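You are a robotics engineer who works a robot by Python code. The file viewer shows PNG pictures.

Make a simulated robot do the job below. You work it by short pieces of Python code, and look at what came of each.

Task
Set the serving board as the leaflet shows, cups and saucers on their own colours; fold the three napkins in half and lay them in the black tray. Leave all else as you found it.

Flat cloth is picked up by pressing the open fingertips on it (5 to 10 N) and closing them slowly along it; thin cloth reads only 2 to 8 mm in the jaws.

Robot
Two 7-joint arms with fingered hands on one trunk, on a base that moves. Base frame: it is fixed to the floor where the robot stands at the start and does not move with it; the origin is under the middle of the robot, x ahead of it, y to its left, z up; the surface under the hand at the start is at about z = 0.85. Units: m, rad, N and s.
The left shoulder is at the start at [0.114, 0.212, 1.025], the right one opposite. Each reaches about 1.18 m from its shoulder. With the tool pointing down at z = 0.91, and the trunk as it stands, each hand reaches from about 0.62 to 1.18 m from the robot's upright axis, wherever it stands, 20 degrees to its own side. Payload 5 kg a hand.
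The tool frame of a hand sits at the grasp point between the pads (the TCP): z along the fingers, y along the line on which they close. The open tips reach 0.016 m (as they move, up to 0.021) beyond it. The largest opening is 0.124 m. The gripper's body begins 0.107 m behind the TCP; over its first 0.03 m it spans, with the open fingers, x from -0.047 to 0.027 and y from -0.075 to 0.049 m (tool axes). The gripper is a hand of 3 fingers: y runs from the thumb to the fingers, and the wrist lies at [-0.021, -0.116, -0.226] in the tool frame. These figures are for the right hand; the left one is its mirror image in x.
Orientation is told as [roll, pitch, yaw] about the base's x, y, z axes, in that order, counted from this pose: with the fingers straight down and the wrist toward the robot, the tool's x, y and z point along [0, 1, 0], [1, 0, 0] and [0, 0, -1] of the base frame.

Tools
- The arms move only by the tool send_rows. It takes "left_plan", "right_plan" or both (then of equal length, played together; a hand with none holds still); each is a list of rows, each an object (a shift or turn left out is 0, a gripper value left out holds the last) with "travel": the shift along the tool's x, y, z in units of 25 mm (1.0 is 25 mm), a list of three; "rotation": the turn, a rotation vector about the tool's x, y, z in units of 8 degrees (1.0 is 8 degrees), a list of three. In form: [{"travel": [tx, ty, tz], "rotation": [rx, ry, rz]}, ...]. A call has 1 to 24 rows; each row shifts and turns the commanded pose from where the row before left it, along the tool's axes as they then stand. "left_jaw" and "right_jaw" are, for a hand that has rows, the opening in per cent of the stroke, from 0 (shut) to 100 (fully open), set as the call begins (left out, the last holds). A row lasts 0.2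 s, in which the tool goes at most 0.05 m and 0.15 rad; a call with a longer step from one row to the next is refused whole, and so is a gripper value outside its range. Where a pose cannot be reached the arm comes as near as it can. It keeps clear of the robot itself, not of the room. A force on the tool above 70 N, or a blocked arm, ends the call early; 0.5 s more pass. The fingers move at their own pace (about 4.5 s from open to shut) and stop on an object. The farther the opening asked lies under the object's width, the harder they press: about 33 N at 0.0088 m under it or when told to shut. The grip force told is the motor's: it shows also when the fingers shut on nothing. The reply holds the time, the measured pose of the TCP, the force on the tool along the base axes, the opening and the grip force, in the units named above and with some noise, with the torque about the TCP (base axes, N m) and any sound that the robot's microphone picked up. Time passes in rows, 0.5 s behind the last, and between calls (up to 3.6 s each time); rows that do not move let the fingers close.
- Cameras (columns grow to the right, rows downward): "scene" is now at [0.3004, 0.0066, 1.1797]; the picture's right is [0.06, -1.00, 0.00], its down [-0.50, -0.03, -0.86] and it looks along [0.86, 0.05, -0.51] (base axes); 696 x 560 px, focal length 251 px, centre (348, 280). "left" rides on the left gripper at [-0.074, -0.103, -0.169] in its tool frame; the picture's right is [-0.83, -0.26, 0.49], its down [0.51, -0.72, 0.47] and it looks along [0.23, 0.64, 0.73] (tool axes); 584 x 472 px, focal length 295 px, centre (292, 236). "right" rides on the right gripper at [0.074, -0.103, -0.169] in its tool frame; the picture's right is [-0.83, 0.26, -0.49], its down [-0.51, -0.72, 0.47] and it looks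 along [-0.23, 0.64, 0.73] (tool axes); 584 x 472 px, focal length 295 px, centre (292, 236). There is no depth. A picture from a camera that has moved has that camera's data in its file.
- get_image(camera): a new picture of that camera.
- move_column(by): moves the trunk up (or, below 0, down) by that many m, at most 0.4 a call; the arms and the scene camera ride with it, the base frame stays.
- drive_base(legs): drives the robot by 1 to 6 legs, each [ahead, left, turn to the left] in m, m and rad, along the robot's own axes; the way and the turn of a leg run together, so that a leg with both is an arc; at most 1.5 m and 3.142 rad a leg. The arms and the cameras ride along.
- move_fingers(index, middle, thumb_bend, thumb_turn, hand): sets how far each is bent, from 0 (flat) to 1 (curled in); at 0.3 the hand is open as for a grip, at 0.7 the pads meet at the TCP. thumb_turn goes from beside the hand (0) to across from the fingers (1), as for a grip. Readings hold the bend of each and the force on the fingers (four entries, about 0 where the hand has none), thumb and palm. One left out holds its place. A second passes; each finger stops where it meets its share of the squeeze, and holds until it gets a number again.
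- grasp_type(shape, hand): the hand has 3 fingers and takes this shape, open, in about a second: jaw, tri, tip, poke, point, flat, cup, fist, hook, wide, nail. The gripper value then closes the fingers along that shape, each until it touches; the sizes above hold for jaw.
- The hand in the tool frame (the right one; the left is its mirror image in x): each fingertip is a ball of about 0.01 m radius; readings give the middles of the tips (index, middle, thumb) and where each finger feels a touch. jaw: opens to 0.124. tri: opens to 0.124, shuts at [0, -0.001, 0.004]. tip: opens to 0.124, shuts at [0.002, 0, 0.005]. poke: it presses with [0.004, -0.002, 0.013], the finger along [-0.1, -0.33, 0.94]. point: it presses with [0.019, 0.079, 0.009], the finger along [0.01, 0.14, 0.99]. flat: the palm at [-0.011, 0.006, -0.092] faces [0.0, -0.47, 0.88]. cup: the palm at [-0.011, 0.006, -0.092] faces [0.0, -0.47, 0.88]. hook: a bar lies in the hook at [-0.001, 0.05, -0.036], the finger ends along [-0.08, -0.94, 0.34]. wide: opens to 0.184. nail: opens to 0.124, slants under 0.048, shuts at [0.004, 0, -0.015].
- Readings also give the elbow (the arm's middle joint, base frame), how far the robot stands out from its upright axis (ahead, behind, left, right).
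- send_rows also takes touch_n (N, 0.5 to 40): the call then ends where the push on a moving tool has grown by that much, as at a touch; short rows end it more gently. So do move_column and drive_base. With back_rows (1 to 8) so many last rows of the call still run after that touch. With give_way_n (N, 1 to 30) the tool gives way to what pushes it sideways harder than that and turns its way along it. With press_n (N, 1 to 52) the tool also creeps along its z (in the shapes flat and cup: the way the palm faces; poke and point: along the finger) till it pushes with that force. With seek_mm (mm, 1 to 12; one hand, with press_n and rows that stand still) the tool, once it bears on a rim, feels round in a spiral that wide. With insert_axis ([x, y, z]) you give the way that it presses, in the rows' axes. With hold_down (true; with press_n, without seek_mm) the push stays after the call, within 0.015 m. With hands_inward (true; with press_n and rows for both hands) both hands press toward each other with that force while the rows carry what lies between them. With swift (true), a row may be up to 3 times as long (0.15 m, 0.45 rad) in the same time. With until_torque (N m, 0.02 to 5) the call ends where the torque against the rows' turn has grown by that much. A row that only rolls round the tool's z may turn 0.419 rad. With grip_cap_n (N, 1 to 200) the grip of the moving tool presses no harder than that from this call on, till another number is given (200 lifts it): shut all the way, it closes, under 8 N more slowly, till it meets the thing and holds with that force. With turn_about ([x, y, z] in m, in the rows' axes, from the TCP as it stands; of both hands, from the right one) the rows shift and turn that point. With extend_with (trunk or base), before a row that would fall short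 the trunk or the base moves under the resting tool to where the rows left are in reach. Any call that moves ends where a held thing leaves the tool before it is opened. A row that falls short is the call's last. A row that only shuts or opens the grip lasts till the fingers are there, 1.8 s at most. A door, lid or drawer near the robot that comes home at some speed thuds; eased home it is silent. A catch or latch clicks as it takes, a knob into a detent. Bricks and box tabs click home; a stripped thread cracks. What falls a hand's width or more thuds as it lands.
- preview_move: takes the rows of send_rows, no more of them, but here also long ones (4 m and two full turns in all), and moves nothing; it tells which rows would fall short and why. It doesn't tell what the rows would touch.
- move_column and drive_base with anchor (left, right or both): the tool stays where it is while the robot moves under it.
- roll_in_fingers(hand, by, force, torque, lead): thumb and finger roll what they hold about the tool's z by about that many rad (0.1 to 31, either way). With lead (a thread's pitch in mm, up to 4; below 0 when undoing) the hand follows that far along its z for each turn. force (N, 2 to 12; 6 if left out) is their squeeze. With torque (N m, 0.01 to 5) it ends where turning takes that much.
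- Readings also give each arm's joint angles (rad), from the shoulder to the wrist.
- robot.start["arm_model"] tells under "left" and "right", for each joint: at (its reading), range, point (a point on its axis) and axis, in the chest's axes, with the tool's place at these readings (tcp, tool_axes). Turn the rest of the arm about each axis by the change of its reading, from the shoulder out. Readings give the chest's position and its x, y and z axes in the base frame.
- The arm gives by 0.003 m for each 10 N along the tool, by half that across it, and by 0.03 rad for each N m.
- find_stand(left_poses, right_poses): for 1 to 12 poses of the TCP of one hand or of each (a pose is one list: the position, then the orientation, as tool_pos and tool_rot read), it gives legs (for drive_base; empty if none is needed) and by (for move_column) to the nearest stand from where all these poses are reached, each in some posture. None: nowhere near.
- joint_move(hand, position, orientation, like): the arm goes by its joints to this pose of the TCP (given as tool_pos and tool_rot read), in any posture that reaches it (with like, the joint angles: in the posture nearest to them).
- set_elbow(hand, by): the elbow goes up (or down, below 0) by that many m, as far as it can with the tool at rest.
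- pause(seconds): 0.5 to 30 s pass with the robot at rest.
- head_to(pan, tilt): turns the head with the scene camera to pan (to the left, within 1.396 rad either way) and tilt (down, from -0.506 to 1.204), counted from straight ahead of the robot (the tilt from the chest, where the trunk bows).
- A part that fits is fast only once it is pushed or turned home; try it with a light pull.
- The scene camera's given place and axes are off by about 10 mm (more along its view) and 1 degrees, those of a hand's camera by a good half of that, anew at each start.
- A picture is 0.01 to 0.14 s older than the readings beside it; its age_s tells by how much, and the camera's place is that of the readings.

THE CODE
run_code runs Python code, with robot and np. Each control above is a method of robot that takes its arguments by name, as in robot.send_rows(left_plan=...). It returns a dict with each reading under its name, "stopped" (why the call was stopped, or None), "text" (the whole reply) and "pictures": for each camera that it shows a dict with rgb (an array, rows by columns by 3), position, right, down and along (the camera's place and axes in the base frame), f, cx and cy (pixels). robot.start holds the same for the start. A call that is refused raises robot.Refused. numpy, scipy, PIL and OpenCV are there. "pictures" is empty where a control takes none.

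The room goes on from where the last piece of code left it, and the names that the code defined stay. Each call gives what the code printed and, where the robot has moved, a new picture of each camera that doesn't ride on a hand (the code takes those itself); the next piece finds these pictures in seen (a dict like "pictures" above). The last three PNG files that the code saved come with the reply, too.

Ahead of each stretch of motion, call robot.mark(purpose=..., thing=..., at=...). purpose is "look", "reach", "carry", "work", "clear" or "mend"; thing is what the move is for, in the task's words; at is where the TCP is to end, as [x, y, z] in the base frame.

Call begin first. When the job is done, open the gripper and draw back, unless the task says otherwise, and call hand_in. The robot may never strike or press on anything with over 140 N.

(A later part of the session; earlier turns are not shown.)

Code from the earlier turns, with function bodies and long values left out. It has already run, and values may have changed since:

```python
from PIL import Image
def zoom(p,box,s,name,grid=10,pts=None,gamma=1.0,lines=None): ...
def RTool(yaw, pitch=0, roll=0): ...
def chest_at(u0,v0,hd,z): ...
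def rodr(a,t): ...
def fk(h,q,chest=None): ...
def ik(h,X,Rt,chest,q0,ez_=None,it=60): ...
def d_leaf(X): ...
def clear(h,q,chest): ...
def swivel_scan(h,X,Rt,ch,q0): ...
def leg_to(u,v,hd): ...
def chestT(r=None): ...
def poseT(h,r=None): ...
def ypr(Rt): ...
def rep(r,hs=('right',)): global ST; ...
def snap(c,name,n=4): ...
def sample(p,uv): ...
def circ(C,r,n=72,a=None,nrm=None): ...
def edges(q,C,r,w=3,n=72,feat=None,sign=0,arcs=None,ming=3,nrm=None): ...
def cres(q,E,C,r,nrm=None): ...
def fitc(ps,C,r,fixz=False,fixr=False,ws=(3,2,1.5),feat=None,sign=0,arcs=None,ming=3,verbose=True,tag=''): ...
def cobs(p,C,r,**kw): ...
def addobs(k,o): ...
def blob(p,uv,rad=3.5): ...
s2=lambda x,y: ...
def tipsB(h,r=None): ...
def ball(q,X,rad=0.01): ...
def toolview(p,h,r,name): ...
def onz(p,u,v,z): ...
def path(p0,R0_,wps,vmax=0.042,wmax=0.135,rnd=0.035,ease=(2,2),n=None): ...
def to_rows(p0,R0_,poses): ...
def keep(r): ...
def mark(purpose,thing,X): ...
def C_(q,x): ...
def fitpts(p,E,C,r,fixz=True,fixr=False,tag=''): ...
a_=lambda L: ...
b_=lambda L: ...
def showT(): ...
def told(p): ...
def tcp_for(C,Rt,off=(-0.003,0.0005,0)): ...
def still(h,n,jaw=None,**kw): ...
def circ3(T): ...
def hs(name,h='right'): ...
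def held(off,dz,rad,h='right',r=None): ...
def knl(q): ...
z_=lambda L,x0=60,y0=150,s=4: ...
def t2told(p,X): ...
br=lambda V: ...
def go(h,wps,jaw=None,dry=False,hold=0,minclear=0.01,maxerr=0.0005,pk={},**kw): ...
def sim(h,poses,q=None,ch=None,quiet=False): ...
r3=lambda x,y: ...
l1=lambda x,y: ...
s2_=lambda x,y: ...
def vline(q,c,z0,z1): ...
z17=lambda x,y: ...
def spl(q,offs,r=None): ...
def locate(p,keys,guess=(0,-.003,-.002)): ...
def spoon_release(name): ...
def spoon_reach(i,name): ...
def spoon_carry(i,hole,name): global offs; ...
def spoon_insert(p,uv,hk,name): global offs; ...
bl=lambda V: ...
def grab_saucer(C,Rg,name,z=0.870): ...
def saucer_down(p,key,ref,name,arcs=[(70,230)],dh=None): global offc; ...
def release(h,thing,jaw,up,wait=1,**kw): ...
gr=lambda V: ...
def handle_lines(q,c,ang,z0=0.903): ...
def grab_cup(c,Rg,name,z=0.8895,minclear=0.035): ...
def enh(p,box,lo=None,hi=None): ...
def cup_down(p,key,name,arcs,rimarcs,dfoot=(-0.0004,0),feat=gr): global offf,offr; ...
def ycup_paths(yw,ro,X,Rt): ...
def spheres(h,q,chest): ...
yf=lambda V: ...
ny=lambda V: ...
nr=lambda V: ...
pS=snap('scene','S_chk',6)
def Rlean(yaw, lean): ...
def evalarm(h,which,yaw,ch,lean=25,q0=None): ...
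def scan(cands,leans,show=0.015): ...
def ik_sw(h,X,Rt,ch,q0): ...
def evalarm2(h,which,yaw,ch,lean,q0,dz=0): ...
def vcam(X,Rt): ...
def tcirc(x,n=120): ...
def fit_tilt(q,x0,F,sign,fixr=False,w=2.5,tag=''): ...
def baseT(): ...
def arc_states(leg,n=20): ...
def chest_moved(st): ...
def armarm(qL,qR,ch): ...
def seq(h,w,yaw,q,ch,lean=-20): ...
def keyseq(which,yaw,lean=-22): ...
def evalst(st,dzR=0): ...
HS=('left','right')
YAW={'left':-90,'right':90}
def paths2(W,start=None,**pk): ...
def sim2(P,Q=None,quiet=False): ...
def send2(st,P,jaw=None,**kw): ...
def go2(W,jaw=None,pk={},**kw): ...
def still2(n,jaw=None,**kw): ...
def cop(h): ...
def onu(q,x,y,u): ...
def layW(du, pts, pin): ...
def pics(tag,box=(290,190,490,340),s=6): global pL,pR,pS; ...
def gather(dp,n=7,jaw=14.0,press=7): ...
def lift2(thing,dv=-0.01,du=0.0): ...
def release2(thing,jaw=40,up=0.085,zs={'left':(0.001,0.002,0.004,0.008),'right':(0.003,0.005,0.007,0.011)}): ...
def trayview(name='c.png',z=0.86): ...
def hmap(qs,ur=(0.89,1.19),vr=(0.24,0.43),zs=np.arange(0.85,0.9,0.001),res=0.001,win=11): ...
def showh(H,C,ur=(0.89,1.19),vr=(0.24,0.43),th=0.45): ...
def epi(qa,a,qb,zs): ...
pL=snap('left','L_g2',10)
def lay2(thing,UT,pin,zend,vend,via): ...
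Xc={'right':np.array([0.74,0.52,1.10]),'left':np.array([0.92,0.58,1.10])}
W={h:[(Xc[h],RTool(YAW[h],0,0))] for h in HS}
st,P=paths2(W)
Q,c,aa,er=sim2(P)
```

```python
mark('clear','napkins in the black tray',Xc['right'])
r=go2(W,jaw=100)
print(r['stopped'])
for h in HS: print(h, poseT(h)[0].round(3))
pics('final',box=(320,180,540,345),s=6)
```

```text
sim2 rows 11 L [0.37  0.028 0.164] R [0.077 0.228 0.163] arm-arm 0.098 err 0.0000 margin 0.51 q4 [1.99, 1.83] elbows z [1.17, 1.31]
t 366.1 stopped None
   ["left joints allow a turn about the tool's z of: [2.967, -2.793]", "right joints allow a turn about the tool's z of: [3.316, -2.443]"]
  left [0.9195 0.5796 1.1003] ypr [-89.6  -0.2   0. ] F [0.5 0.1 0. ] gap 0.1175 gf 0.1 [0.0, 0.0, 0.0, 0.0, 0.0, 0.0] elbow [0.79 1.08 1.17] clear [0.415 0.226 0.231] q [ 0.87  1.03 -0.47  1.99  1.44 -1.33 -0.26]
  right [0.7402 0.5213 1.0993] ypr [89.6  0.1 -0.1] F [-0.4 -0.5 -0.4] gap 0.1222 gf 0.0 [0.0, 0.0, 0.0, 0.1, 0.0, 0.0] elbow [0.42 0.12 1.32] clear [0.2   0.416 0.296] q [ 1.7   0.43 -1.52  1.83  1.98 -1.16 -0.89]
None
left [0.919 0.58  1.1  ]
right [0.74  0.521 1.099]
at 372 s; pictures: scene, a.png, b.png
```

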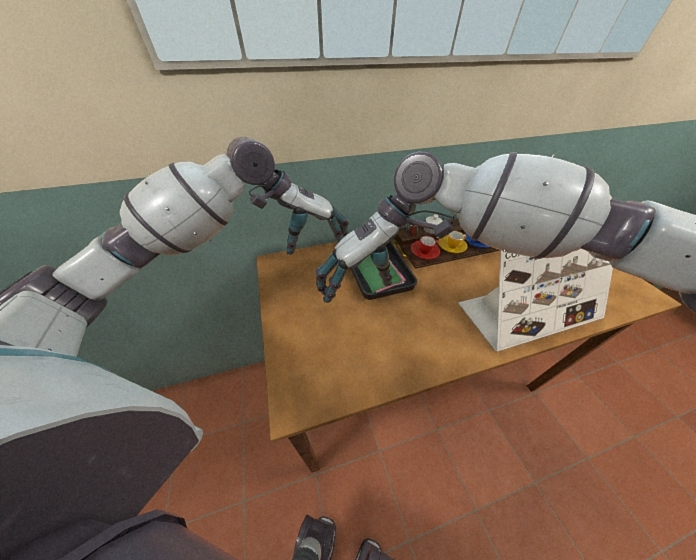

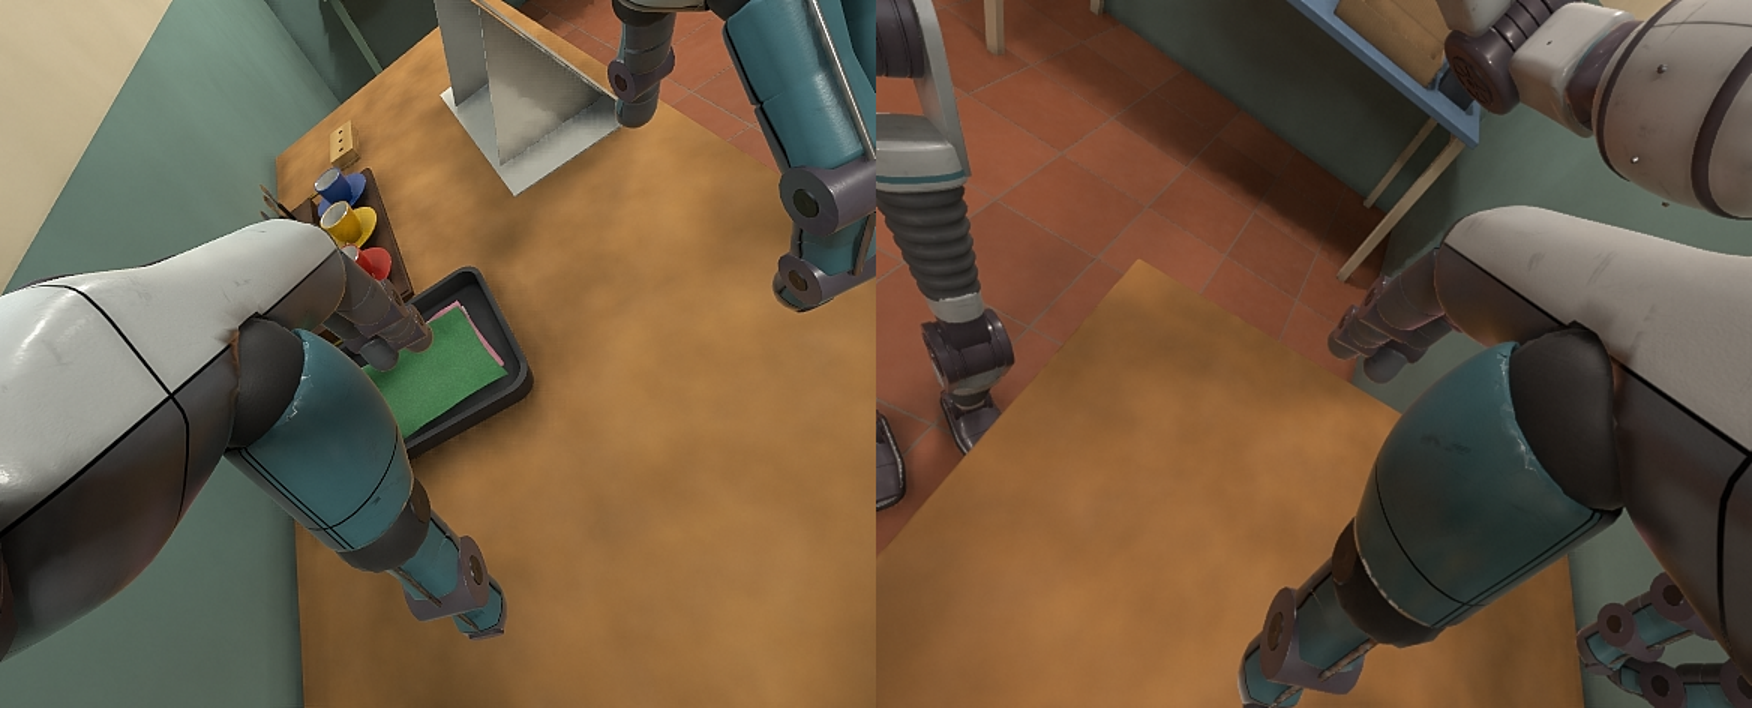

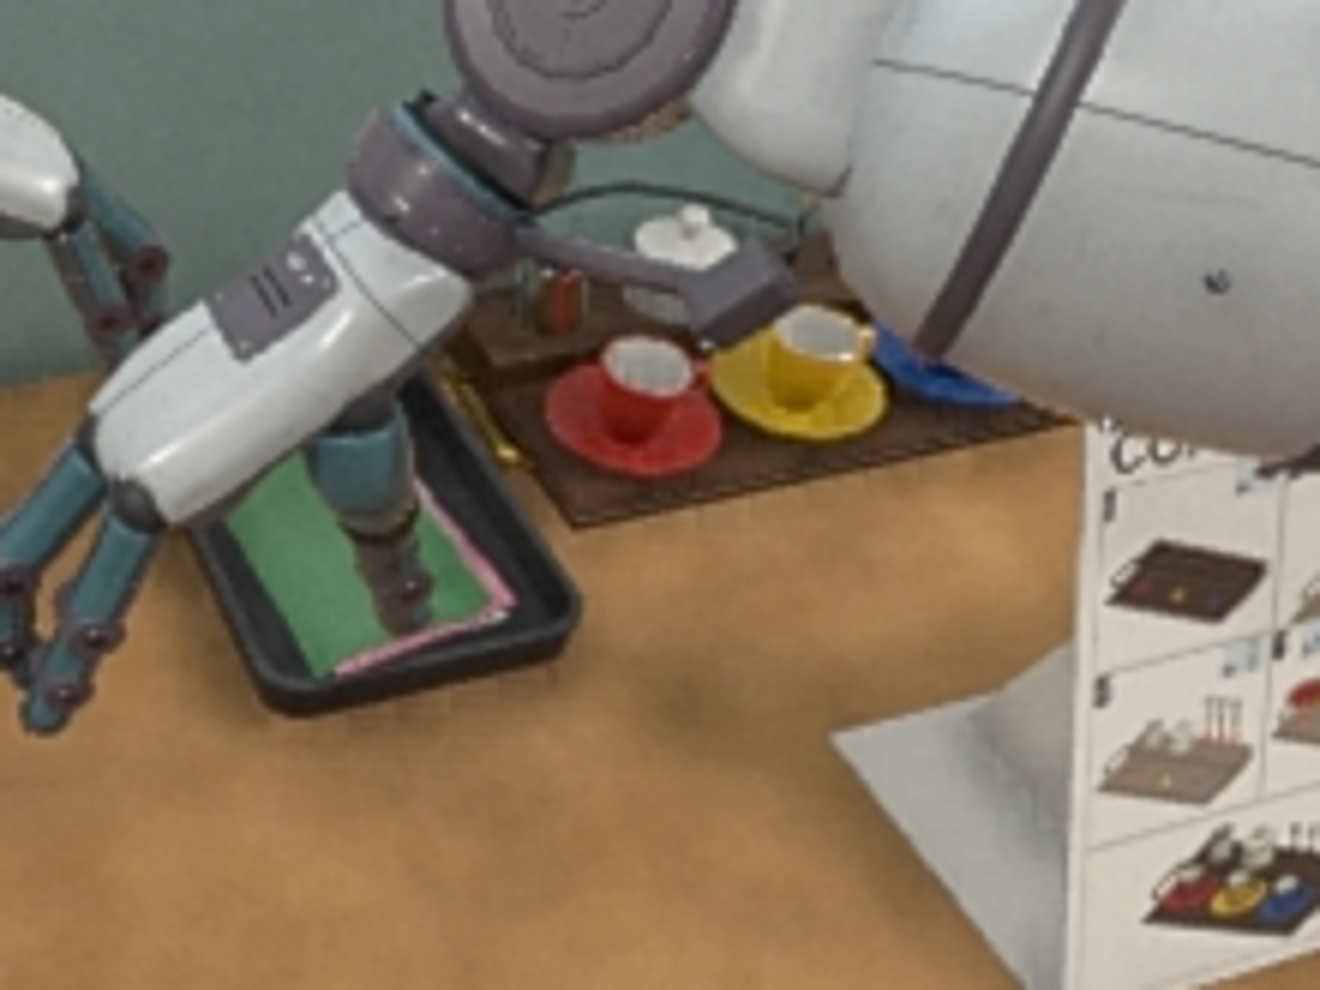

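```python
im=Image.fromarray(pL['rgb']).crop((150,60,380,320)).resize((1150,1300),Image.BICUBIC)
a=(np.asarray(im)/255.)**0.8
Image.fromarray((a*255).astype(np.uint8)).save('a.png')
zoom(pS,(490,235,625,355),9,'b.png',grid=0,gamma=0.9)
```

```text
at 372 s; pictures: a.png, b.png
```

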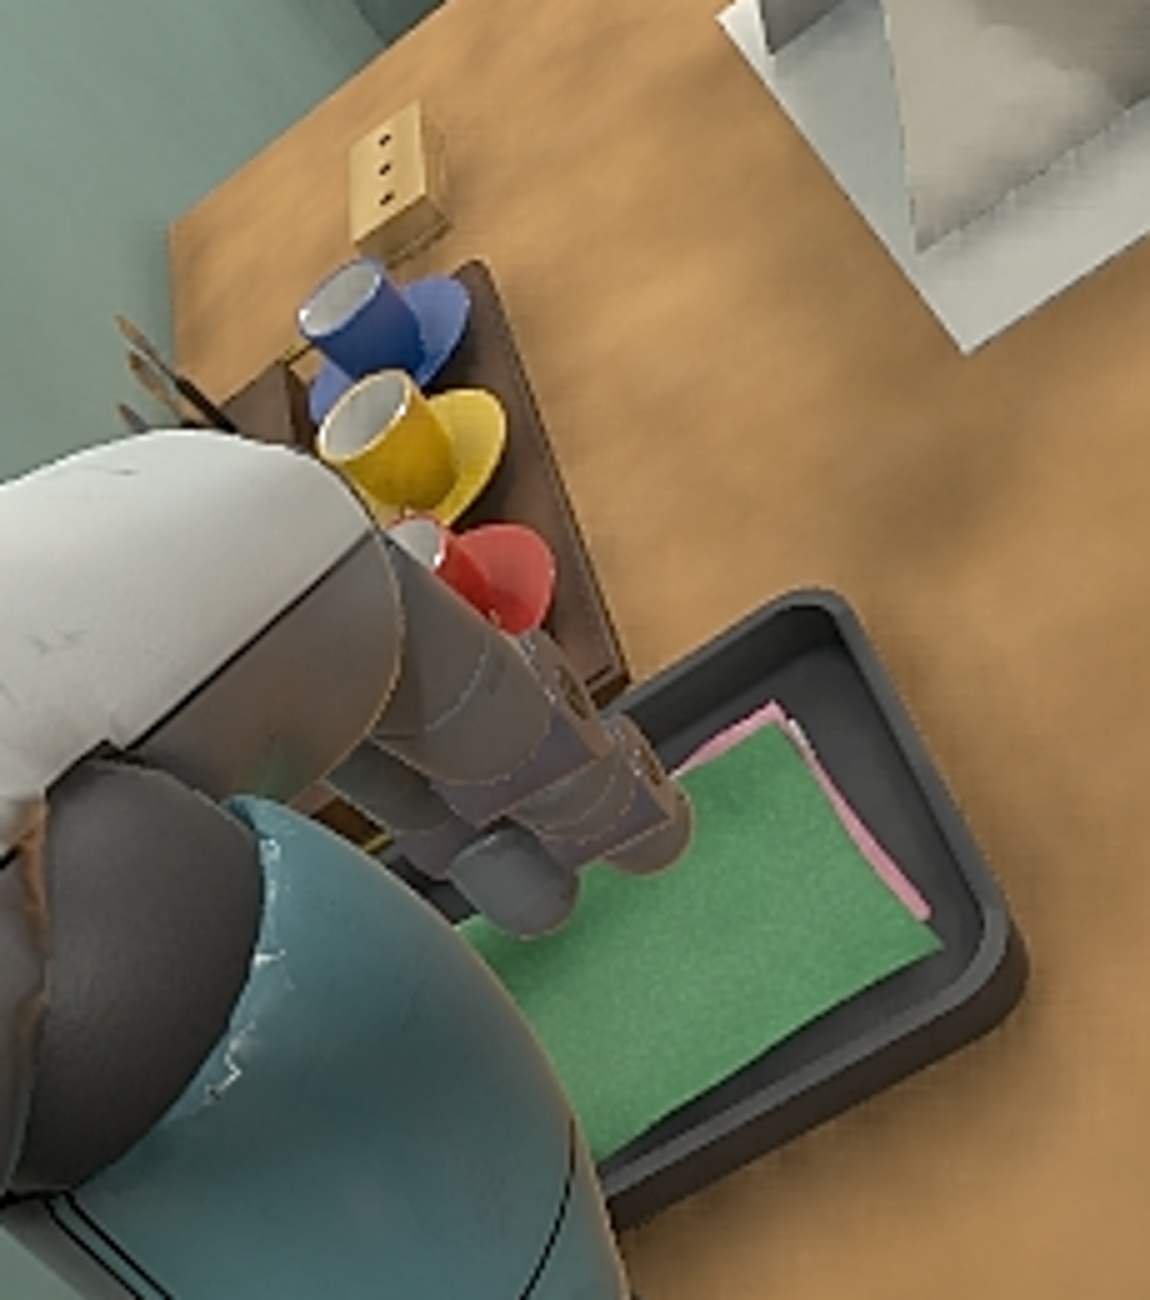

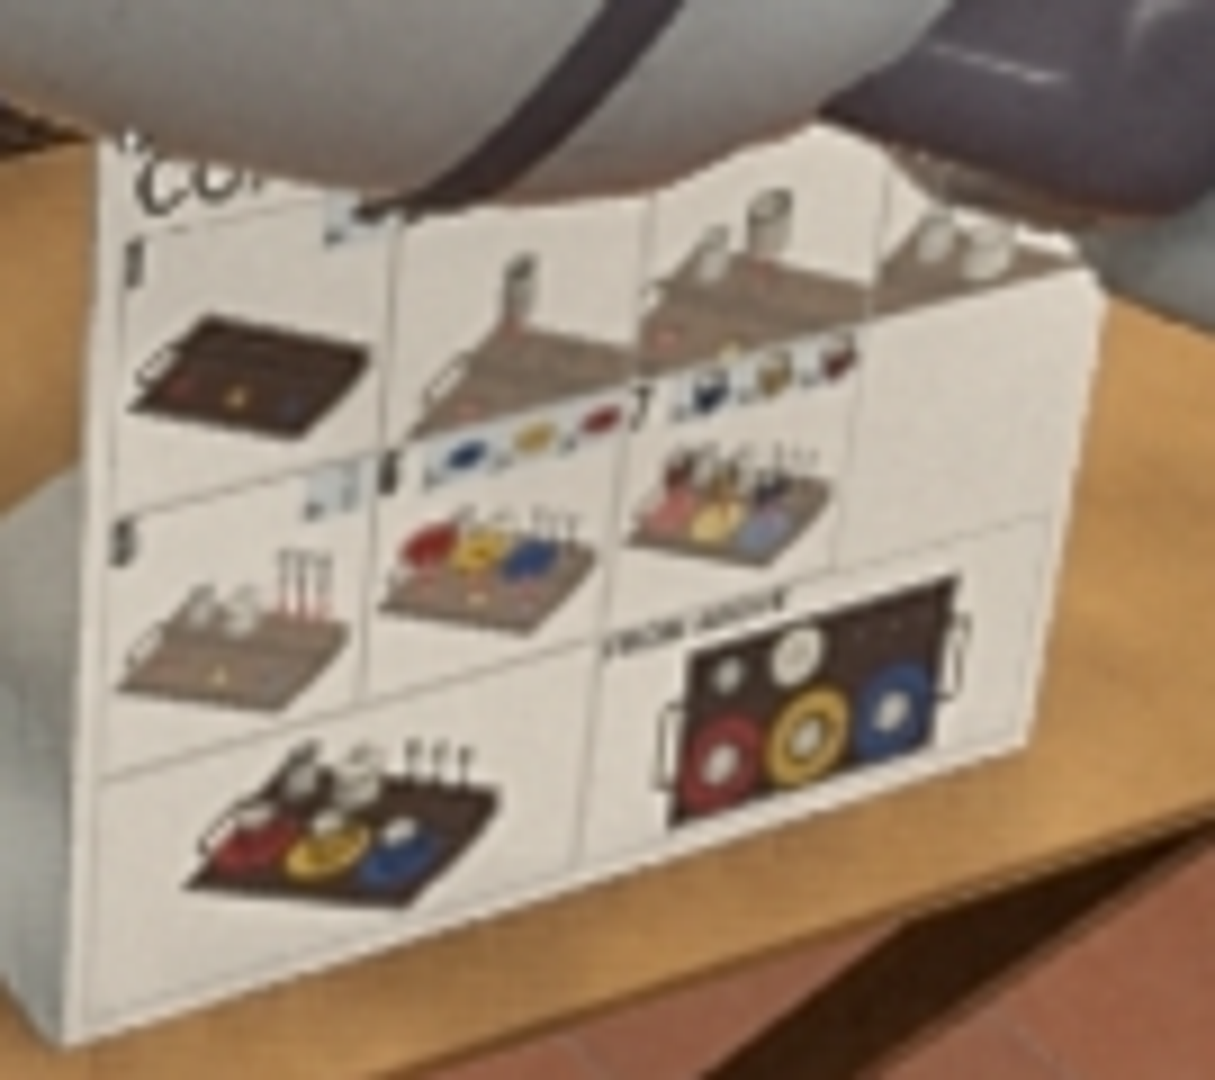

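Request:
hand_in()

```text
Handed in.
```

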